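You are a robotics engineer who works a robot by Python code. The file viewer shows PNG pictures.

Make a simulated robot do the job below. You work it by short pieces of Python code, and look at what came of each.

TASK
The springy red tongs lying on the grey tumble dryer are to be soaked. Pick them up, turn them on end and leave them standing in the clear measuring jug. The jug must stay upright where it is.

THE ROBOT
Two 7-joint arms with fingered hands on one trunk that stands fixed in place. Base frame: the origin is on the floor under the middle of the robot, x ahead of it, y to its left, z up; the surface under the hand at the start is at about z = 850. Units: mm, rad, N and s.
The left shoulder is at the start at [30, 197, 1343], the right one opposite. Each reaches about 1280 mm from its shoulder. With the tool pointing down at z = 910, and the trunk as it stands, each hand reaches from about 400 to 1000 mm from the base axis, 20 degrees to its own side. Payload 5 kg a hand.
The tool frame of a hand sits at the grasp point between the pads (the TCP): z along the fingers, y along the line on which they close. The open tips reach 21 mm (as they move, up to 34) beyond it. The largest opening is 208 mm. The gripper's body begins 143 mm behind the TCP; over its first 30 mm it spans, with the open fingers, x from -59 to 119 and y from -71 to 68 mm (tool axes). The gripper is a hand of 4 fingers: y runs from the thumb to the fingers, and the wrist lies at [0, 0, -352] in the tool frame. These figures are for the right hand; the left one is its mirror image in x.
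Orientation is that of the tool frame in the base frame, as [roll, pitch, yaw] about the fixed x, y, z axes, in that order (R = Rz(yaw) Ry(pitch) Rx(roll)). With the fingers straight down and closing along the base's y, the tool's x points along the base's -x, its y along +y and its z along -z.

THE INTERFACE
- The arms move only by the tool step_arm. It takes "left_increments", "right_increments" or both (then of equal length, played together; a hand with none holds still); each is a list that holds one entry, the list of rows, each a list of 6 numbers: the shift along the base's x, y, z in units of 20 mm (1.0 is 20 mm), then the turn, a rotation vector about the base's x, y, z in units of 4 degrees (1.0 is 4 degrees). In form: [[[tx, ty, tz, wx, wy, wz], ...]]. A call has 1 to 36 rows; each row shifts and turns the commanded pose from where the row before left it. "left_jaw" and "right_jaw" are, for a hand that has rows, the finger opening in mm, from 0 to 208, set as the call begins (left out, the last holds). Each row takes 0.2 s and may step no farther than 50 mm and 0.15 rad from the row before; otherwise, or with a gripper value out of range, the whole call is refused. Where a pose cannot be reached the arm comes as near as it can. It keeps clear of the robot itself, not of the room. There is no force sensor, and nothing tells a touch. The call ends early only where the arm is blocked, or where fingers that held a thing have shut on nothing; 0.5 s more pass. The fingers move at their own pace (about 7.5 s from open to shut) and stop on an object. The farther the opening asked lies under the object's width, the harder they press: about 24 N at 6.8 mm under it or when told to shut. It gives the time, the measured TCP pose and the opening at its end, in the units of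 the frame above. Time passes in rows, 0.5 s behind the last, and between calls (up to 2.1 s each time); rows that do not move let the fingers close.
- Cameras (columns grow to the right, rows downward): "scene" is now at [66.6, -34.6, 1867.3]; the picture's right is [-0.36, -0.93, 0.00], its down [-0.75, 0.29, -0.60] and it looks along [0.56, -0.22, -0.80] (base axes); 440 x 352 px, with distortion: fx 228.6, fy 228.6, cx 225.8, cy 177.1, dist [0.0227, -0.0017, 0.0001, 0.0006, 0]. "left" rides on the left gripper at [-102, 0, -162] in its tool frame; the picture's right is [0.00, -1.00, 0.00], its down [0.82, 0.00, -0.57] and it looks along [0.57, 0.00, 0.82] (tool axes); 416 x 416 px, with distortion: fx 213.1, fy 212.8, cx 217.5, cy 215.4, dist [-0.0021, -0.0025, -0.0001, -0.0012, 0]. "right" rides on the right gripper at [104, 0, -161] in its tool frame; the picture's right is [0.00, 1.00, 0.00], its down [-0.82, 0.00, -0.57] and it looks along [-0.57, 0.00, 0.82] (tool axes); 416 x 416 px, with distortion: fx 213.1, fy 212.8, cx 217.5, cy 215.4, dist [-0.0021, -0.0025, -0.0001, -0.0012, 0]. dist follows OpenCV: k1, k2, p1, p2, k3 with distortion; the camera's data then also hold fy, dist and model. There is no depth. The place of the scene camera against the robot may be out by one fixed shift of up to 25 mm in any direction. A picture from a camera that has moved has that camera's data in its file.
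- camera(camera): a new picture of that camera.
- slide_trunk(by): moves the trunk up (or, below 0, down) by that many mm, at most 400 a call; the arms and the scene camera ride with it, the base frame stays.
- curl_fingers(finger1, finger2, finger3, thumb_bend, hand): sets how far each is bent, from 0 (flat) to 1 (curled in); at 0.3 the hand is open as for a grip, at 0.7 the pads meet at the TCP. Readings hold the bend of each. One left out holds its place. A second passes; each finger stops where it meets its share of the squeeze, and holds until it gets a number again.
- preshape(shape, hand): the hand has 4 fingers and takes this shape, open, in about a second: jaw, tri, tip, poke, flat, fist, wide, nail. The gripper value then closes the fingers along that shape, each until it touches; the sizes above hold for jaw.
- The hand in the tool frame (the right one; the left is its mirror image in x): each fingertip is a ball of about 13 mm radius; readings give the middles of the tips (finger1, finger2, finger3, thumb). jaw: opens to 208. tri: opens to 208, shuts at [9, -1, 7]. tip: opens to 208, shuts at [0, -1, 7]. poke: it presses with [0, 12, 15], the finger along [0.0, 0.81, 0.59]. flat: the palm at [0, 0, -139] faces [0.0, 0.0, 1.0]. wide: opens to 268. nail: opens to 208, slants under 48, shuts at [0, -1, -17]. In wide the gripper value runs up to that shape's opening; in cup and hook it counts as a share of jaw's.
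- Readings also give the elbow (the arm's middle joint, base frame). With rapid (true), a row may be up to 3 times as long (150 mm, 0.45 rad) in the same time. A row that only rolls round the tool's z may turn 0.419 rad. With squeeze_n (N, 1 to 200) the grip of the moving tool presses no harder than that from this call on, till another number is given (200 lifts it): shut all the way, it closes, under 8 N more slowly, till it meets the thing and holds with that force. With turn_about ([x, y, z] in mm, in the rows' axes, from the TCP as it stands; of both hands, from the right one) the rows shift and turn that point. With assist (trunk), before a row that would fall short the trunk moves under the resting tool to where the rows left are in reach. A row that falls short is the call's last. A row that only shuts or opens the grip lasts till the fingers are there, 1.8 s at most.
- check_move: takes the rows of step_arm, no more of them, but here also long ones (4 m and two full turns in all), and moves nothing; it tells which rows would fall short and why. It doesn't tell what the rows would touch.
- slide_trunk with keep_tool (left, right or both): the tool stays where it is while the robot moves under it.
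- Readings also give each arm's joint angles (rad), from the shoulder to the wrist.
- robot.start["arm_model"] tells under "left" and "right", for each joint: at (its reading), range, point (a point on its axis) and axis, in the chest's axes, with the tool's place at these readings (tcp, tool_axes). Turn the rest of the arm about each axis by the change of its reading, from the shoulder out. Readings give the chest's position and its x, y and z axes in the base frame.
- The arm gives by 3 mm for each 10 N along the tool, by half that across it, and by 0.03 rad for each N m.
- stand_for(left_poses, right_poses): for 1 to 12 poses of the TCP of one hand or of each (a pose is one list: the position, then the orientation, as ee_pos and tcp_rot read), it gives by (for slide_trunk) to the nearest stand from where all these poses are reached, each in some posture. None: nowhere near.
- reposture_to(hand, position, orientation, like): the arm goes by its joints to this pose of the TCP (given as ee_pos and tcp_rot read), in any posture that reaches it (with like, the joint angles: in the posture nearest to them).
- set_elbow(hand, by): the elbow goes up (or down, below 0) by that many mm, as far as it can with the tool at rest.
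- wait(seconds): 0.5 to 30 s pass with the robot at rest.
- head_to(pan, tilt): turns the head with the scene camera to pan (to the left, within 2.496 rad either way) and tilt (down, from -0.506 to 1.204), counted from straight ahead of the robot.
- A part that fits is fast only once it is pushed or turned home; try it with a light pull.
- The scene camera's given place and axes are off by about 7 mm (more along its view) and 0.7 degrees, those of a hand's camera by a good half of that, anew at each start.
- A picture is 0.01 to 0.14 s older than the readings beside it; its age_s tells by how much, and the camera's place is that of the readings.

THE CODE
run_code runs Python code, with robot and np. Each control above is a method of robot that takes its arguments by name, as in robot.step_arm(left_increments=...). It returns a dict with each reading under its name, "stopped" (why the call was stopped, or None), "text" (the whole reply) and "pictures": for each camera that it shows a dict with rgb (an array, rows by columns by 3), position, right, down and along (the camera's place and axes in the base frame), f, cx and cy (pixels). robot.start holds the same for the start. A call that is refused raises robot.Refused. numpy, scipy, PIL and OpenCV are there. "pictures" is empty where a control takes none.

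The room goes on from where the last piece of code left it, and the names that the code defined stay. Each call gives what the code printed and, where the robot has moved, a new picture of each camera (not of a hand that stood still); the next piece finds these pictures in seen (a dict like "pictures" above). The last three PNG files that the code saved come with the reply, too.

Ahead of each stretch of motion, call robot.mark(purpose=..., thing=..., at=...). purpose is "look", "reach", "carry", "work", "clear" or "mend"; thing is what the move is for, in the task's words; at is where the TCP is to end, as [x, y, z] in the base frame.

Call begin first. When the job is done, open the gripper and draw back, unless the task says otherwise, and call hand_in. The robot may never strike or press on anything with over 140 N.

Request:
begin()

```text
The code runs in /workdir/runs/start0.
time: 0.0
left_ee_pos: [823.8, 287.6, 1061.3]
left_tcp_rot: [-3.141, 0.001, 3.141]
left_gripper_width: 207.7
left_shape: jaw
left_bend: [0.3, 0.3, 0.3, 0.3]
left_fingertips: [[-37.2, 117.0, 8.0], [-0.3, 116.4, 7.1], [37.4, 116.9, 8.4], [0.0, -120.0, 5.9]]
left_joint angles: [0.009, 0.843, -0.115, 1.257, -0.305, 1.03, 1.641]
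left_elbow: [416.0, 302.0, 1609.2]
right_ee_pos: [764.5, -346.7, 1114.1]
right_tcp_rot: [3.14, -0.001, -3.141]
right_gripper_width: 208.0
right_shape: jaw
right_bend: [0.3, 0.3, 0.3, 0.3]
right_fingertips: [[37.6, 116.3, 9.0], [0.0, 115.6, 8.4], [-36.6, 115.8, 9.4], [0.1, -119.4, 6.0]]
right_joint angles: [0.162, 0.663, 0.049, 1.419, -0.436, 1.054, -1.48]
right_elbow: [353.8, -366.2, 1651.6]
trunk travel left (down, up): [-195.0, 295.0]
chest position: [6.7, 0.1, 1340.2]
chest axes: [[1.0, 0.0004, -0.0048], [-0.0004, 1.0, 0.0002], [0.0048, -0.0002, 1.0]]
head pan, tilt: [-0.374, 0.925]
at 0 s; pictures: scene, right, left
```

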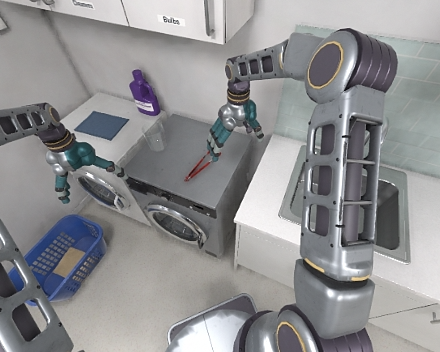

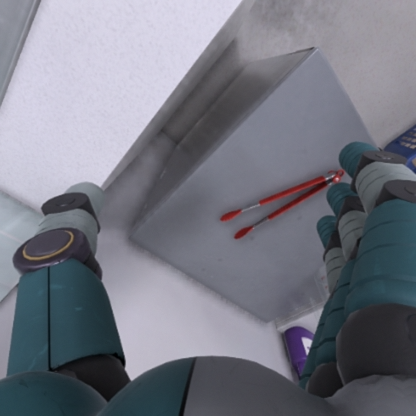

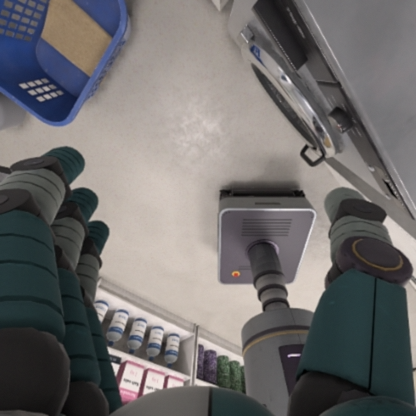

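```python
from PIL import Image
import cv2
st=robot.start
print(st.keys())
P=st['pictures']
for k,p in P.items():
    print(k,{a:b for a,b in p.items() if a!='rgb'})
print(st['arm_model'])
def crop(p,box,s,name):
    im=Image.fromarray(np.array(p['rgb']).astype(np.uint8)).crop(box)
    im=im.resize((im.width*s,im.height*s),Image.BICUBIC); im.save(name)
crop(P['scene'],(110,80,270,240),6,'a.png')
crop(P['right'],(200,140,380,280),6,'b.png')
crop(P['scene'],(0,0,440,352),3,'c.png')
```

```text
dict_keys(['stopped', 'text', 'time', 'left_ee_pos', 'left_tcp_rot', 'left_gripper_width', 'left_shape', 'left_bend', 'left_fingertips', 'left_joint angles', 'left_elbow', 'right_ee_pos', 'right_tcp_rot', 'right_gripper_width', 'right_shape', 'right_bend', 'right_fingertips', 'right_joint angles', 'right_elbow', 'trunk travel left (down, up)', 'chest position', 'chest axes', 'head pan, tilt', 'pictures', 'arm_model'])
scene {'position': array([  66.6,  -34.6, 1867.3]), 'right': array([-0.3638, -0.9315,  0.0016]), 'down': array([-0.7472,  0.2908, -0.5976]), 'along': array([ 0.5562, -0.2186, -0.8018]), 'f': 228.6, 'cx': 225.8, 'cy': 177.1, 'fy': 228.6, 'dist': array([ 0.0227, -0.0017,  0.0001,  0.0006,  0.    ]), 'model': 'radial', 'age_s': 0.099}
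right {'position': array([ 662.3, -346.8, 1276.2]), 'right': array([0.0046, 1.    , 0.0012]), 'down': array([ 0.8212, -0.0045,  0.5706]), 'along': array([ 0.5706, -0.0016, -0.8212]), 'f': 213.1, 'cx': 217.5, 'cy': 215.4, 'fy': 212.8, 'dist': array([-0.0021, -0.0025, -0.0001, -0.0012,  0.    ]), 'model': 'radial', 'age_s': 0.131}
left {'position': array([ 924.7,  287.9, 1223.9]), 'right': array([ 0.004 , -1.    ,  0.0024]), 'down': array([-0.8202, -0.0019,  0.5722]), 'along': array([-0.5721, -0.0043, -0.8202]), 'f': 213.1, 'cx': 217.5, 'cy': 215.4, 'fy': 212.8, 'dist': array([-0.0021, -0.0025, -0.0001, -0.0012,  0.    ]), 'model': 'radial', 'age_s': 0.102}
{'left': {'at': [0.0096, 0.84299, -0.11572, 1.25716, -0.30508, 1.03027, 1.64026], 'range': [[-2.25147, 2.25147], [-1.46608, 2.05949], [-2.56563, 2.56563], [0.03491, 2.56563], [-2.86234, 2.86234], [-2.00713, 2.00713], [-3.00197, 3.00197]], 'point': [[24.3, 136.1, -165.4], [23.5, 197.2, 1.8], [130.2, 230.9, 91.6], [407.8, 303.5, 269.6], [551.0, 306.4, 233.5], [809.4, 288.2, 81.5], [810.0, 288.0, 11.6]], 'axis': [[-0.0046, 0.3431, 0.9393], [-0.0079, 0.9393, -0.3431], [-0.7436, -0.2349, -0.626], [-0.085, 0.9619, -0.26], [-0.8603, 0.0608, 0.5061], [0.0699, 0.9976, -0.0011], [-0.0097, 0.0018, 1.0]], 'slides': [False, False, False, False, False, False, False], 'tcp': [812.8, 287.5, -270.6], 'tool_axes': [[-1.0, 0.0004, -0.0097], [0.0004, 1.0, -0.0018], [0.0097, -0.0018, -1.0]]}, 'right': {'at': [0.16214, 0.6627, 0.04869, 1.41843, -0.43651, 1.0547, -1.47969], 'range': [[-2.25147, 2.25147], [-1.46608, 2.05949], [-2.56563, 2.56563], [0.03491, 2.56563], [-2.86234, 2.86234], [-2.00713, 2.00713], [-3.00197, 3.00197]], 'point': [[24.3, -135.6, -165.3], [23.5, -196.6, 1.9], [110.1, -248.8, 103.7], [346.3, -364.6, 315.4], [489.8, -369.8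, 280.9], [751.2, -345.9, 135.0], [751.8, -345.9, 65.0]], 'axis': [[0.0046, 0.3427, -0.9394], [0.1598, 0.9271, 0.339], [0.6038, -0.3635, 0.7095], [0.1217, 0.9216, 0.3686], [0.8704, 0.0795, -0.486], [-0.0915, 0.9958, -0.0009], [0.0087, -0.0001, -1.0]], 'slides': [False, False, False, False, False, False, False], 'tcp': [754.2, -345.9, -217.2], 'tool_axes': [[-1.0, -0.0005, -0.0087], [-0.0005, 1.0, -0.0001], [0.0087, -0.0001, -1.0]]}}
at 0 s; pictures: a.png, b.png, c.png
```

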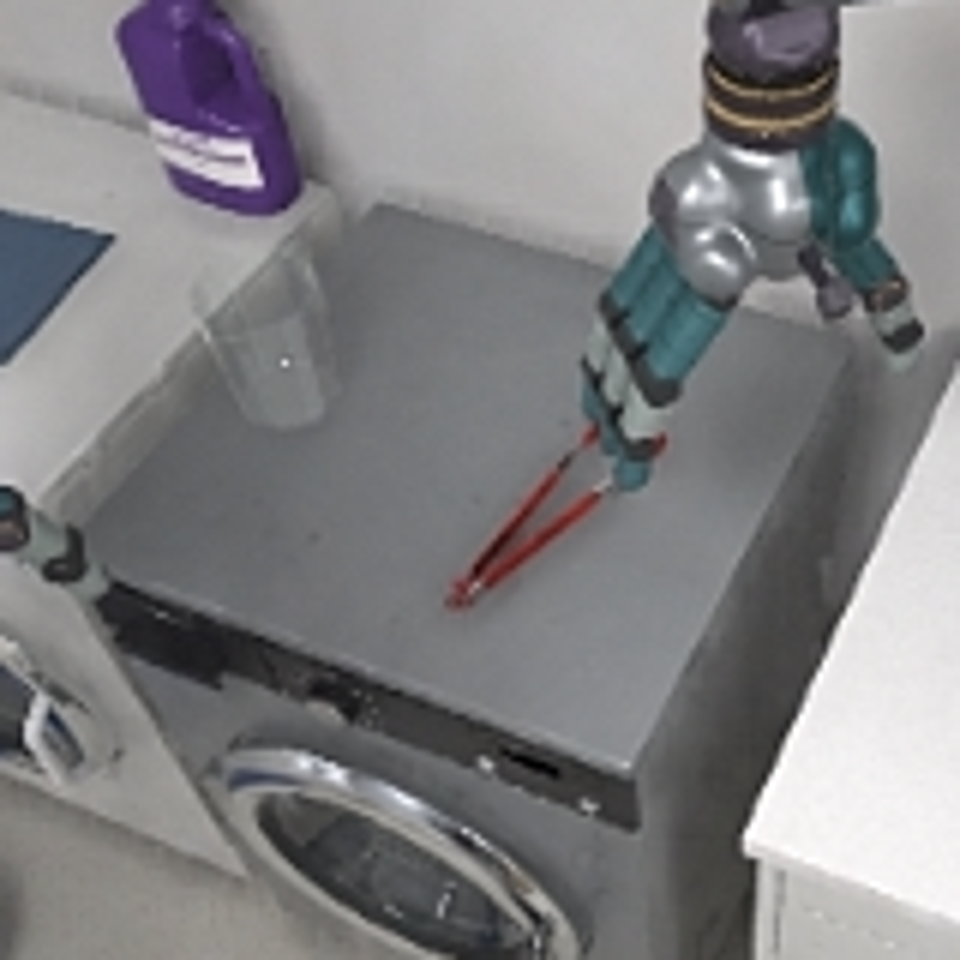

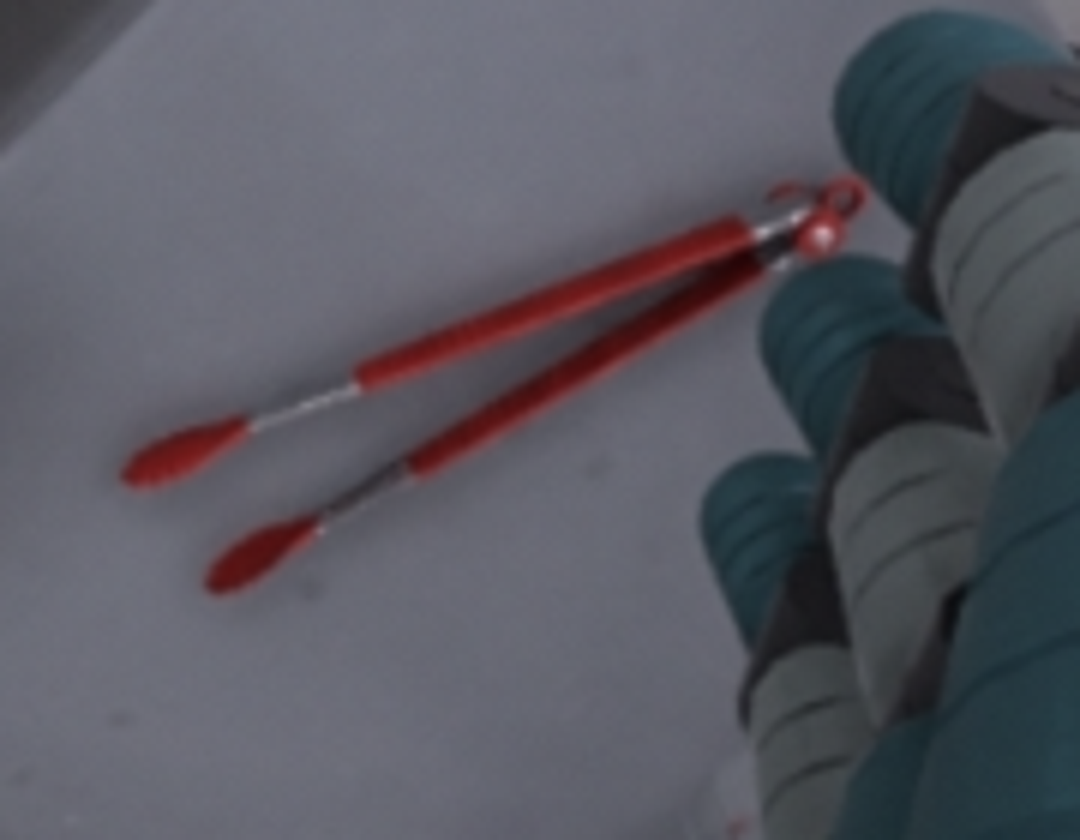

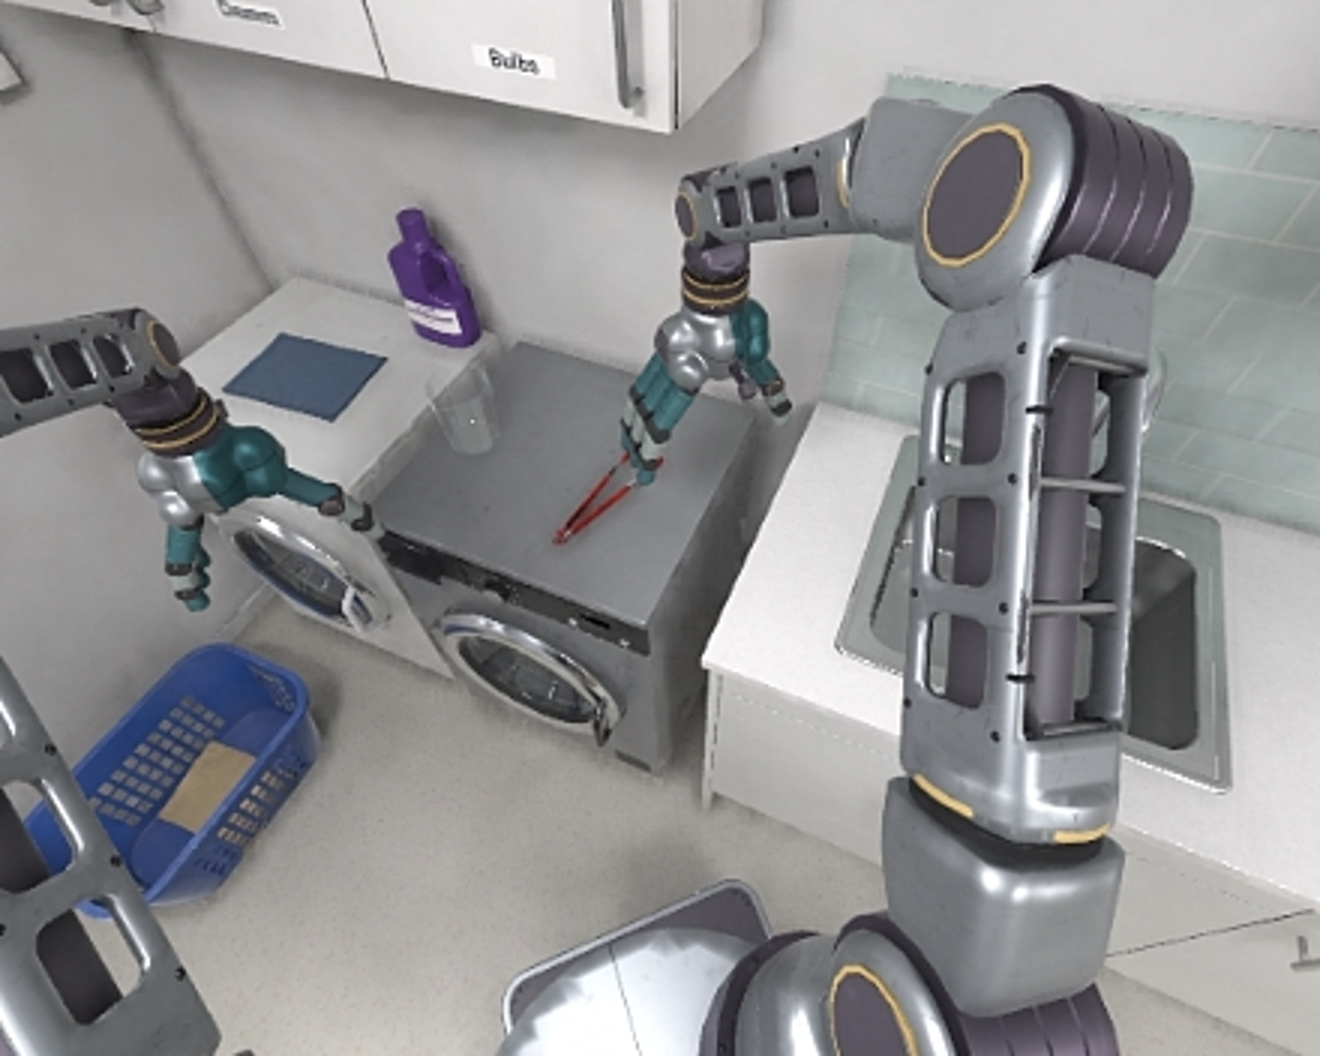

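```python
np.set_printoptions(precision=1,suppress=True)
def K(p): return np.array([[p['f'],0,p['cx']],[0,p['fy'],p['cy']],[0,0,1]])
def ray(p,u,v):
    n=cv2.undistortPoints(np.array([[[u,v]]],float),K(p),np.array(p['dist'],float))[0,0]
    d=n[0]*np.array(p['right'])+n[1]*np.array(p['down'])+np.array(p['along'])
    return np.array(p['position'],float),d/np.linalg.norm(d)
def onz(p,u,v,z):
    o,d=ray(p,u,v); return o+d*(z-o[2])/d[2]
def proj(p,X):
    X=np.atleast_2d(np.array(X,float))
    Rm=np.array([p['right'],p['down'],p['along']])
    c=(X-p['position'])@Rm.T
    return cv2.projectPoints(c,np.zeros(3),np.zeros(3),K(p),np.array(p['dist'],float))[0][:,0]
def tri(*obs):
    A=np.zeros((3,3));b=np.zeros(3);rs=[ray(*o) for o in obs]
    for o,d in rs:
        M=np.eye(3)-np.outer(d,d);A+=M;b+=M@o
    X=np.linalg.solve(A,b)
    return X,[round(float(np.linalg.norm(np.cross(X-o,d))),1) for o,d in rs]
def cp(box,s,x,y): return (box[0]+(x+.5)/s-.5, box[1]+(y+.5)/s-.5)
S=P['scene'];Rr=P['right']
a=lambda x,y:cp((110,80),6,x,y); b=lambda x,y:cp((200,140),6,x,y)
print('hinge',tri((S,*a(463,587)),(Rr,*b(820,235))))
print('ring',tri((S,*a(455,602)),(Rr,*b(845,195))))
print('grip end R',tri((S,*a(598,494)),(Rr,*b(358,380))))
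print('grip end L',tri((S,*a(558,470)),(Rr,*b(410,465))))
print('dryer corner FR',tri((S,*a(632,770)),(Rr,317,48)))
print('dryer corner BR',tri((S,*a(850,345)),(Rr,130,237)))
print('dryer corner BL',tri((S,*a(380,203)),(Rr,267,324)))
for z in (850,860):
  for n,(x,y) in dict(hinge=(820,235),ring=(845,195),gR=(358,380),gL=(410,465),tR=(122,477),tL=(207,585)).items():
    print(z,n,onz(Rr,*b(x,y),z))
for n,(x,y) in dict(FR=(632,770),BR=(850,345),BL=(380,203),FL=(70,540),jug=(290,405),hinge=(463,587)).items():
    print(n,onz(S,*a(x,y),850))
crop(S,(130,105,180,160),18,'a.png')
crop(Rr,(260,230,360,350),8,'b.png')
```

```text
hinge (array([ 844.4, -105.5,  869.2]), [8.8, 8.8])
ring (array([835.3, -95.2, 860.3]), [7.1, 7.1])
grip end R (array([ 905.7, -256.8,  866. ]), [7.2, 7.2])
grip end L (array([ 945.6, -231.3,  867.3]), [5.3, 5.3])
dryer corner FR (array([ 630. , -187.6,  828.3]), [8.7, 8.7])
dryer corner BR (array([1220.3, -700. ,  622.8]), [0.5, 0.5])
dryer corner BL (array([1403.2, -171. ,  873. ]), [7.8, 7.8])
850 hinge [862.4 -88.  850. ]
850 ring [846.9 -83.9 850. ]
850 gR [ 923.3 -249.7  850. ]
850 gL [ 964.1 -224.   850. ]
850 tR [ 969.5 -341.7  850. ]
850 tL [1028.  -304.5  850. ]
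860 hinge [857.7 -94.  860. ]
860 ring [842.5 -90.  860. ]
860 gR [ 917.2 -251.9  860. ]
860 gL [ 957.1 -226.9  860. ]
860 tR [ 962.3 -341.8  860. ]
860 tL [1019.4 -305.5  860. ]
FR [ 611.7 -190.3  850. ]
BR [1009.9 -578.9  850. ]
BL [1422.4 -169.6  850. ]
FL [1036.5  220.4  850. ]
jug [1137.3   -7.3  850. ]
hinge [ 848.7 -109.5  850. ]
at 0 s; pictures: a.png, b.png
```

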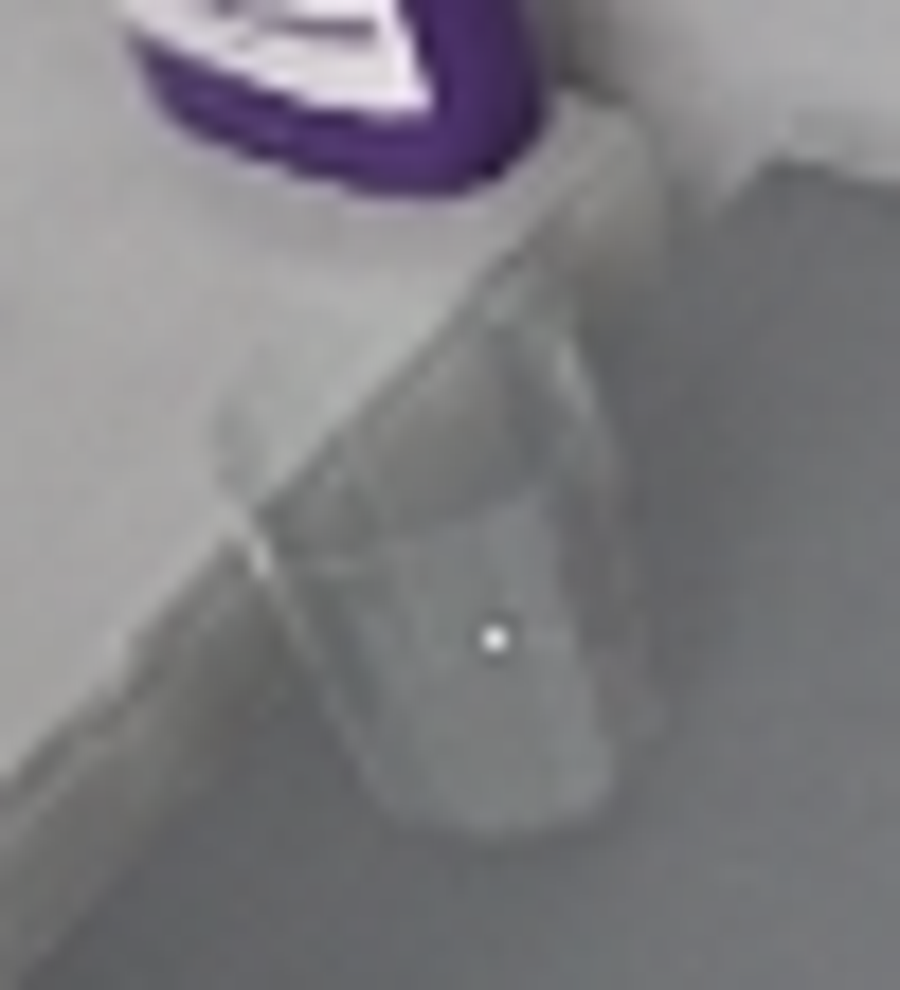

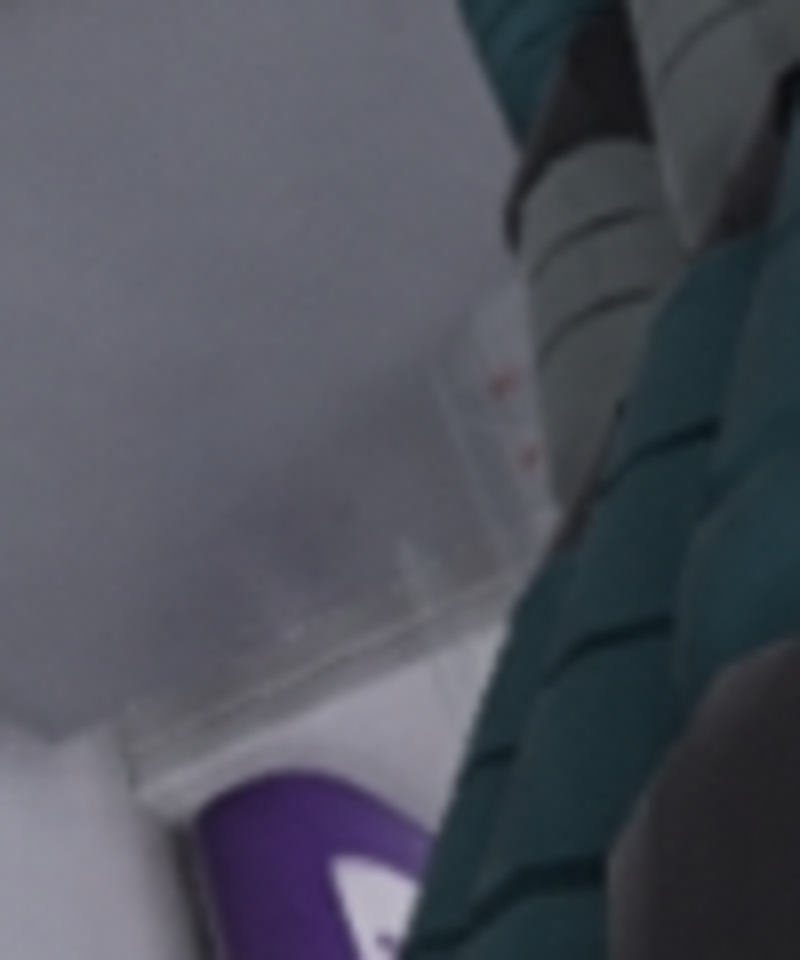

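```python
def avg(cam,n=8):
    ims=[]
    for i in range(n):
        p=robot.camera(camera=cam)['pictures'][cam]; ims.append(np.array(p['rgb'],float))
    p=dict(p); p['rgb']=np.mean(ims,0); p['sd']=np.std(ims,0).mean(); return p
def enh(p,box,s,name,lo=None,hi=None,pts=None,lines=None):
    A=np.array(p['rgb'],np.float32)[box[1]:box[3],box[0]:box[2]]
    if lo is None: lo,hi=np.percentile(A,1),np.percentile(A,99)
    A=cv2.resize(A,None,fx=s,fy=s,interpolation=cv2.INTER_CUBIC)
    A=np.ascontiguousarray(np.clip((A-lo)/(hi-lo)*255,0,255).astype(np.uint8))
    f=lambda X:((proj(p,X)-np.array(box[:2])+.5)*s-.5)
    if pts is not None:
        for q in f(pts): cv2.circle(A,(int(q[0]),int(q[1])),2,(0,255,0),-1)
    for L in (lines or []):
        cv2.polylines(A,[f(L).astype(np.int32)],False,(255,255,0),1)
    Image.fromarray(A).save(name)
S0=avg('scene',10); R0=avg('right',6); print(S0['sd'],S0['position'],R0['position'])
enh(S0,(130,105,180,160),18,'a.png',90,180)
enh(R0,(0,0,416,416),3,'b.png',0,220)
# cabinet corner
for z in (1350,1400,1450,1500): print(z,onz(S,224,44,z),onz(S,253,14,z),onz(S,128,26,z))
```

```text
0.7284551524228731 [  66.6  -34.6 1867.3] [ 662.3 -346.8 1276.2]
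1350 [1190.  -464.5 1350. ] [1483.7 -760.5 1350. ] [1569.5  -52.8 1350. ]
1400 [1081.4 -422.9 1400. ] [1346.7 -690.3 1400. ] [1424.3  -51.1 1400. ]
1450 [ 972.8 -381.4 1450. ] [1209.8 -620.2 1450. ] [1279.   -49.3 1450. ]
1500 [ 864.2 -339.8 1500. ] [1072.8 -550.  1500. ] [1133.7  -47.5 1500. ]
at 0 s; pictures: a.png, b.png
```

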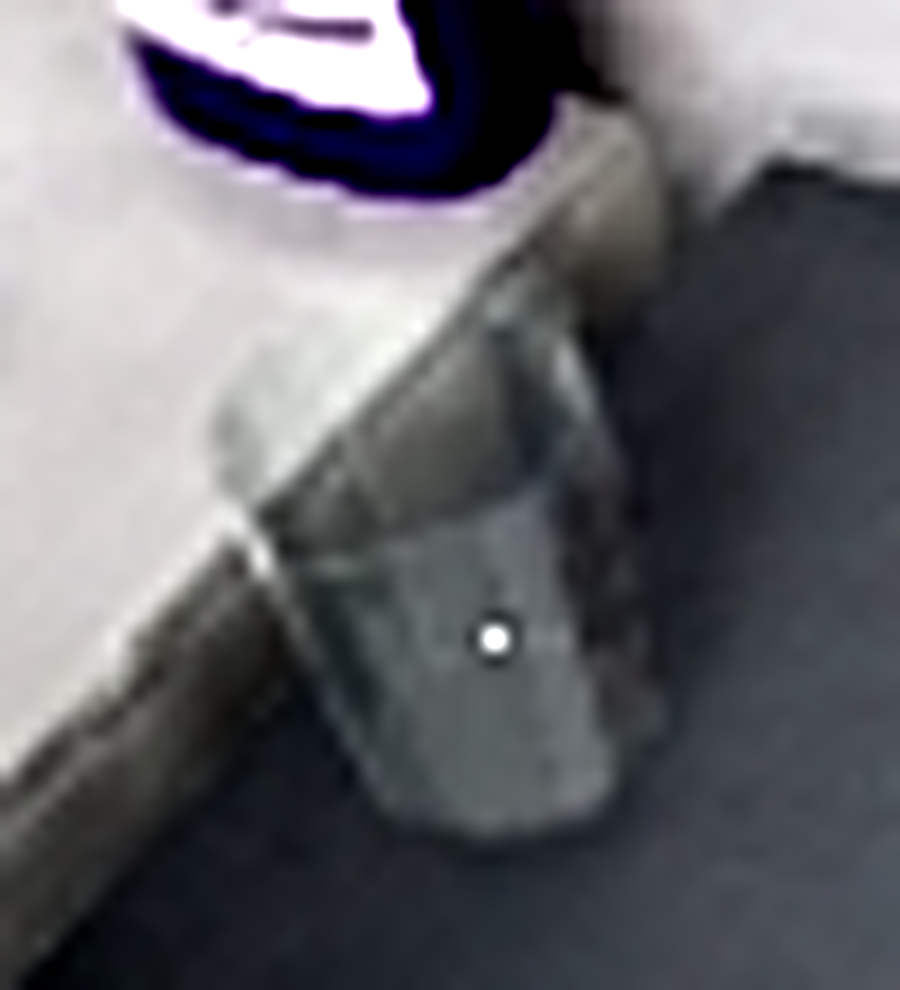

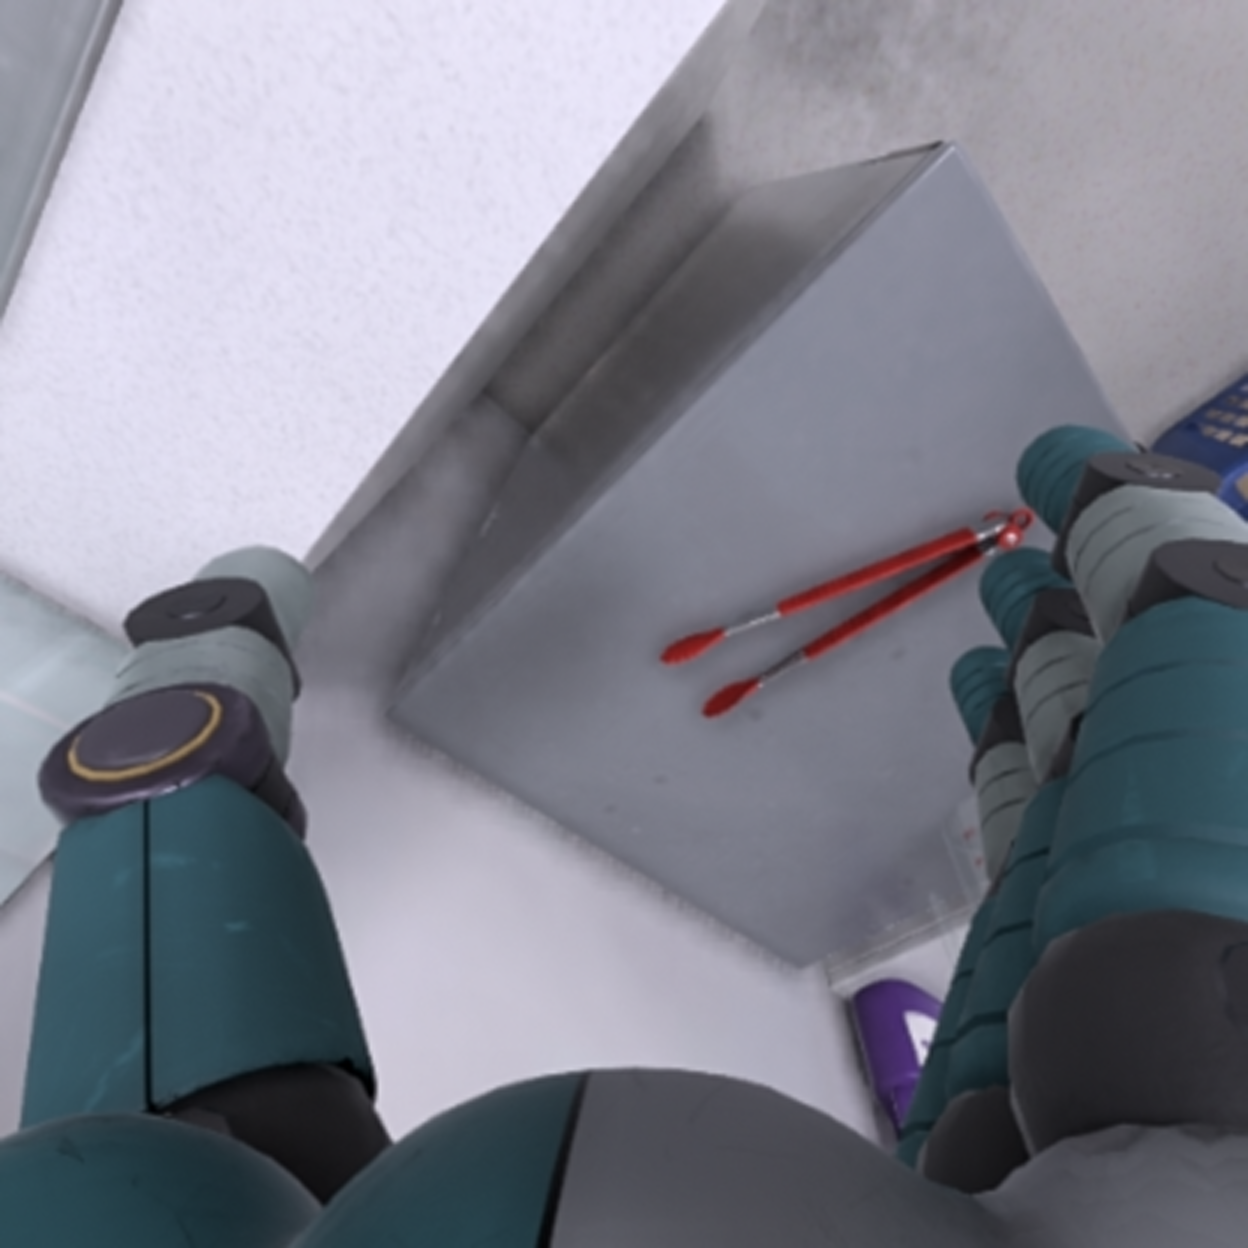

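```python
from scipy.optimize import least_squares
r3=lambda x,y:cp((0,0),3,x,y)
for n,q in dict(FR=(950,146),BR=(392,712),BL=(802,968)).items(): print(n,onz(R0,*r3(*q),850))
j=lambda x,y:cp((130,105),18,x,y)
def circ(c,r,z,n=180):
    t=np.linspace(0,2*np.pi,n); return np.c_[c[0]+r*np.cos(t),c[1]+r*np.sin(t),np.full(n,z)]
rim=[j(*q) for q in [(212,440),(235,380),(280,335),(225,500),(300,565),(380,555),(460,525),(540,480),(575,400),(540,320)]]
bot=[j(*q) for q in [(375,790),(420,825),(500,838),(580,820),(640,760),(662,710)]]
def d2c(p,pts,C):
    q=proj(p,C); return [np.min(np.linalg.norm(q-np.array(t),axis=1)) for t in pts]
f=lambda x:d2c(S0,rim,circ(x[:2],x[2],x[4],1440))+d2c(S0,bot,circ(x[:2],x[3],850,1440))
r=least_squares(f,[1140,-10,60,50,1000],diff_step=1e-3);print(r.x,r.fun)
x=r.x
enh(S0,(130,105,180,160),18,'a.png',90,180,lines=[circ(x[:2],x[2],x[4]),circ(x[:2],x[3],850)])
enh(R0,(260,220,400,360),7,'b.png',60,180,lines=[circ(x[:2],x[2],x[4]),circ(x[:2],x[3],850)])
from scipy.spatial.transform import Rotation as Ro
def pose(r,h='right'): return np.array(r[h+'_ee_pos'],float),Ro.from_euler('xyz',r[h+'_tcp_rot']).as_matrix()
tips=[]
for h in('left','right'):
    p,Rm=pose(st,h); tips+= list(p+np.array(st[h+'_fingertips'])@Rm.T)
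enh(S0,(40,100,280,220),5,'c.png',0,220,pts=tips)
```

```text
FR [ 637.2 -189.5  850. ]
BR [1026.1 -576.   850. ]
BL [1448.8 -163.8  850. ]
[1154.2   -8.    58.8   50.3  988.3] [0.3 0.  0.3 0.1 1.2 0.3 0.5 0.4 0.7 0.3 0.5 0.3 0.  0.3 0.  0.6]
at 0 s; pictures: a.png, b.png, c.png
```

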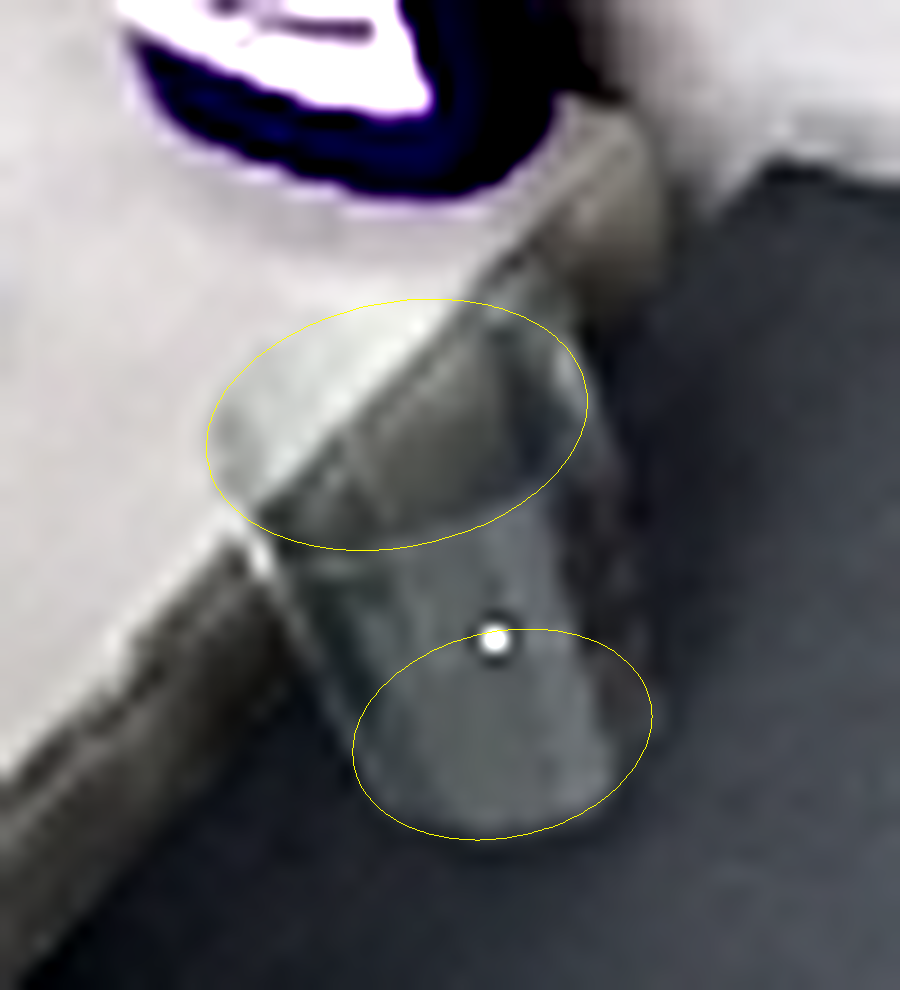

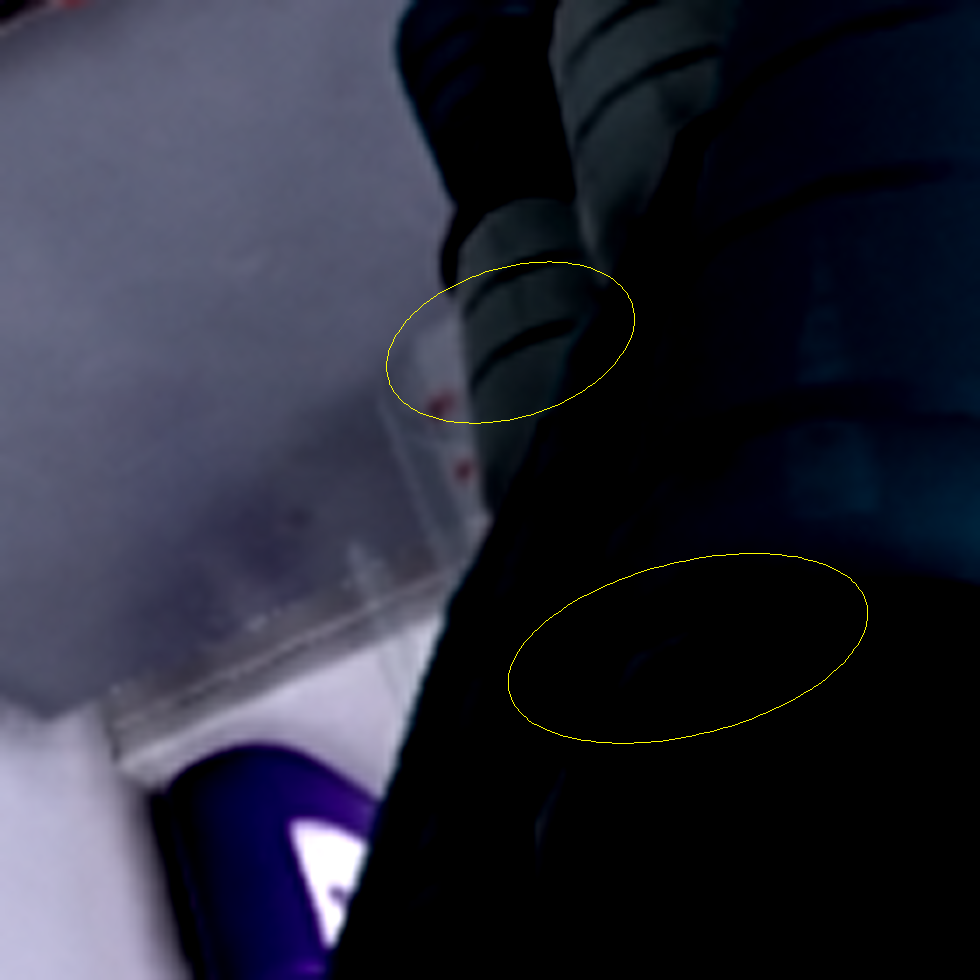

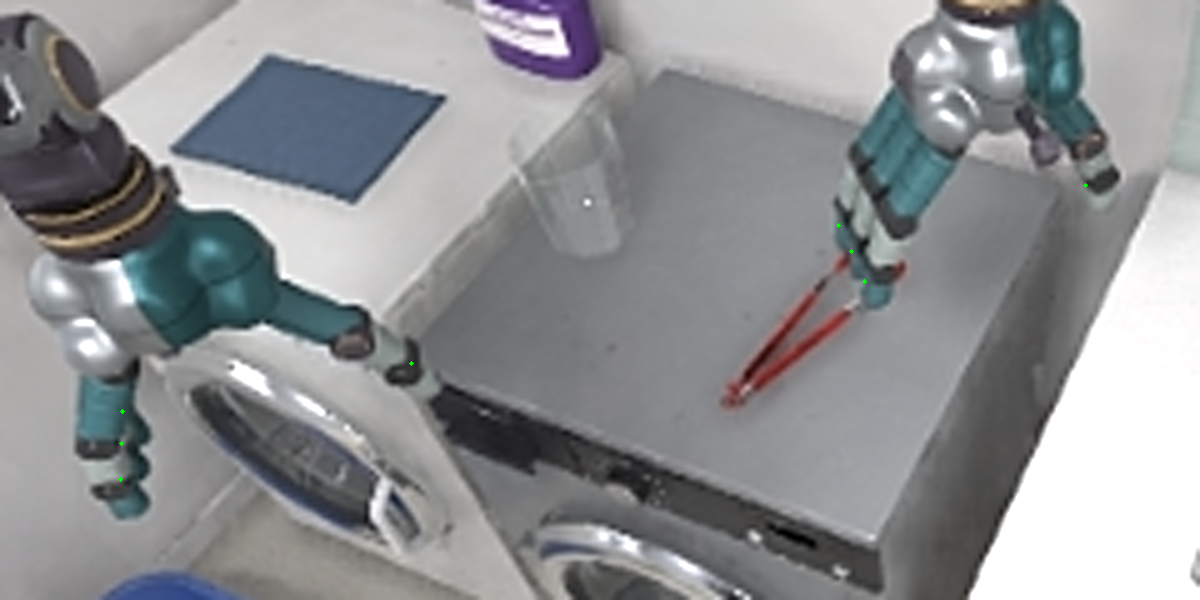

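```python
from scipy.spatial.transform import Slerp
from scipy.interpolate import CubicSpline
def rows_from(ps,Rs):
    out=[]
    for i in range(1,len(ps)):
        w=Ro.from_matrix(Rs[i]@Rs[i-1].T).as_rotvec()
        out.append([float(v) for v in np.r_[(ps[i]-ps[i-1])/20,np.degrees(w)/4]])
    return out
def ease(n): t=np.linspace(0,1,n+1); return t*t*(3-2*t)
def bez(pts,s):
    pts=[np.array(p,float) for p in pts]
    while len(pts)>1: pts=[(1-s)*pts[i]+s*pts[i+1] for i in range(len(pts)-1)]
    return pts[0]
def path(pts,Ra,Rb,n):
    s=ease(n); sl=Slerp([0,1],Ro.from_matrix([Ra,Rb]))
    return rows_from([bez(pts,t) for t in s],[sl(t).as_matrix() for t in s])
def Rt(head,pitch):
    # head: heading the fingers point to when level; pitch: degrees down
    h=np.array([np.cos(np.radians(head)),np.sin(np.radians(head)),0]);c,s=np.cos(np.radians(pitch)),np.sin(np.radians(pitch))
    z=c*h-s*np.array([0,0,1.]);x=s*h+c*np.array([0,0,1.]);return np.c_[x,np.cross(z,x),z]
H=onz(Rr,*b(803,215),862);T=(onz(Rr,*b(122,477),862)+onz(Rr,*b(207,585),862))/2
u=(T-H)/np.linalg.norm(T-H);print(H,T,np.linalg.norm(T-H),np.degrees(np.arctan2(-u[1],-u[0])))
hd=np.degrees(np.arctan2(-u[1],-u[0]))
G=H+57*u;print(G)
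p0,Rm0=pose(st)
hov=np.r_[G[:2],935]
ps=[p0,hov,np.r_[G[:2],878],np.r_[G[:2],980],np.array([1000,-90,1150.]),np.array([1176,-3,1240.]),np.array([1215,30,1055.])]
for fh in (20,40,60):
    Rs=[Rm0,Rt(hd,90),Rt(hd,90),Rt(hd,90),Rt((hd+fh)/2,45),Rt(fh,0),Rt(fh,20)]
    print(fh,robot.check_move(right_increments=[rows_from(ps,Rs)])['text'])
```

```text
[ 849.1 -103.6  862. ] [ 989.3 -323.8  862. ] 260.9977954711409 122.4932509230166
[ 879.7 -151.7  862. ]
20 every row is in reach
right fingertips at the last pose, as now bent (base frame): [[1274.0, -71.0, 1089.0], [1262.0, -75.0, 1054.0], [1250.0, -80.0, 1019.0], [1179.0, 144.0, 1055.0]]
40 right hand would fall short: row 4, 5, 6 (row 4: the arm is stretched; short by 91.0 mm and 0.436 rad; no clear posture reaches the last pose from here; with assist the robot looks for a place from which the rows are in reach)
right fingertips at the last pose, as now bent (base frame): [[1305.0, -45.0, 1089.0], [1295.0, -53.0, 1054.0], [1286.0, -61.0, 1019.0], [1142.0, 125.0, 1055.0]]
60 right hand would fall short: row 4, 5, 6 (row 4: the arm is stretched; short by 126.0 mm and 0.541 rad; no clear posture reaches the last pose from here; with assist the robot looks for a place from which the rows are in reach)
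right fingertips at the last pose, as now bent (base frame): [[1325.0, -9.0, 1089.0], [1319.0, -20.0, 1054.0], [1313.0, -31.0, 1019.0], [1114.0, 95.0, 1055.0]]
at 0 s; pictures: scene
```

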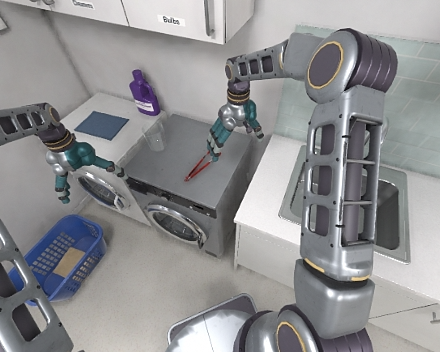

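```python
robot.mark(purpose="reach",thing="red tongs",at=[float(G[0]),float(G[1]),878.])
cmd=[p0.copy(),Rm0.copy()]
def go(pts,Rb,n,**kw):
    global cmd,last
    rows=path([cmd[0]]+list(pts),cmd[1],Rb,n)
    last=robot.step_arm(right_increments=[rows],**kw)
    cmd=[np.array(pts[-1],float),Rb]
    rep(last); return last
def rep(r):
    print('stopped',r['stopped'])
    for k in r:
        if k.startswith('right') or k in('time','chest position'): print(k,r[k])
r=go([np.r_[G[:2],1010],hov],Rt(hd,90),22,right_jaw=64)
```

```text
stopped None
time 5.6
right_ee_pos [879.8, -150.9, 937.5]
right_tcp_rot [-3.135, 0.002, 2.137]
right_gripper_width 64.8
right_shape jaw
right_bend [0.58, 0.58, 0.58, 0.58]
right_fingertips [[37.5, 45.4, 7.8], [-0.2, 45.3, 8.0], [-36.4, 45.2, 8.0], [-0.4, -46.6, 6.7]]
right_joint angles [-0.103, 1.162, -0.152, 1.011, -0.253, 1.002, -0.386]
right_elbow [483.4, -210.9, 1497.8]
right joints allow a turn about the tool's z of [3.84, -2.793]
chest position [7.1, 0.0, 1340.5]
at 6 s; pictures: scene, right
```

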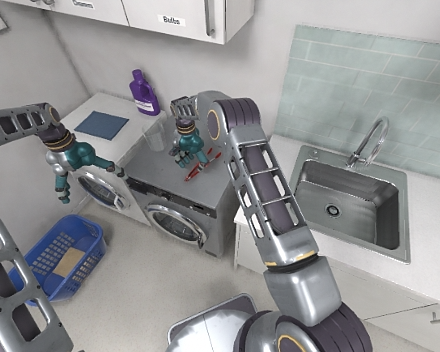

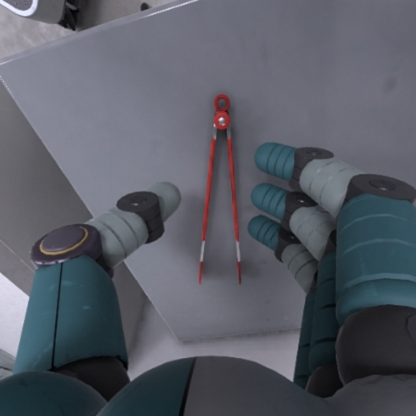

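```python
R1=avg('right',4)
enh(R1,(150,85,310,295),6,'a.png',0,220)
enh(R0,(305,160,355,200),20,'b.png',0,220)
p,Rm=pose(last)
enh(R1,(0,0,416,416),3,'c.png',0,220,pts=p+np.array(last['right_fingertips'])@Rm.T)
print(R1['position'],R1['along'])
```

```text
[ 825.2  -63.9 1099.4] [ 0.3 -0.5 -0.8]
at 6 s; pictures: a.png, b.png, c.png
```

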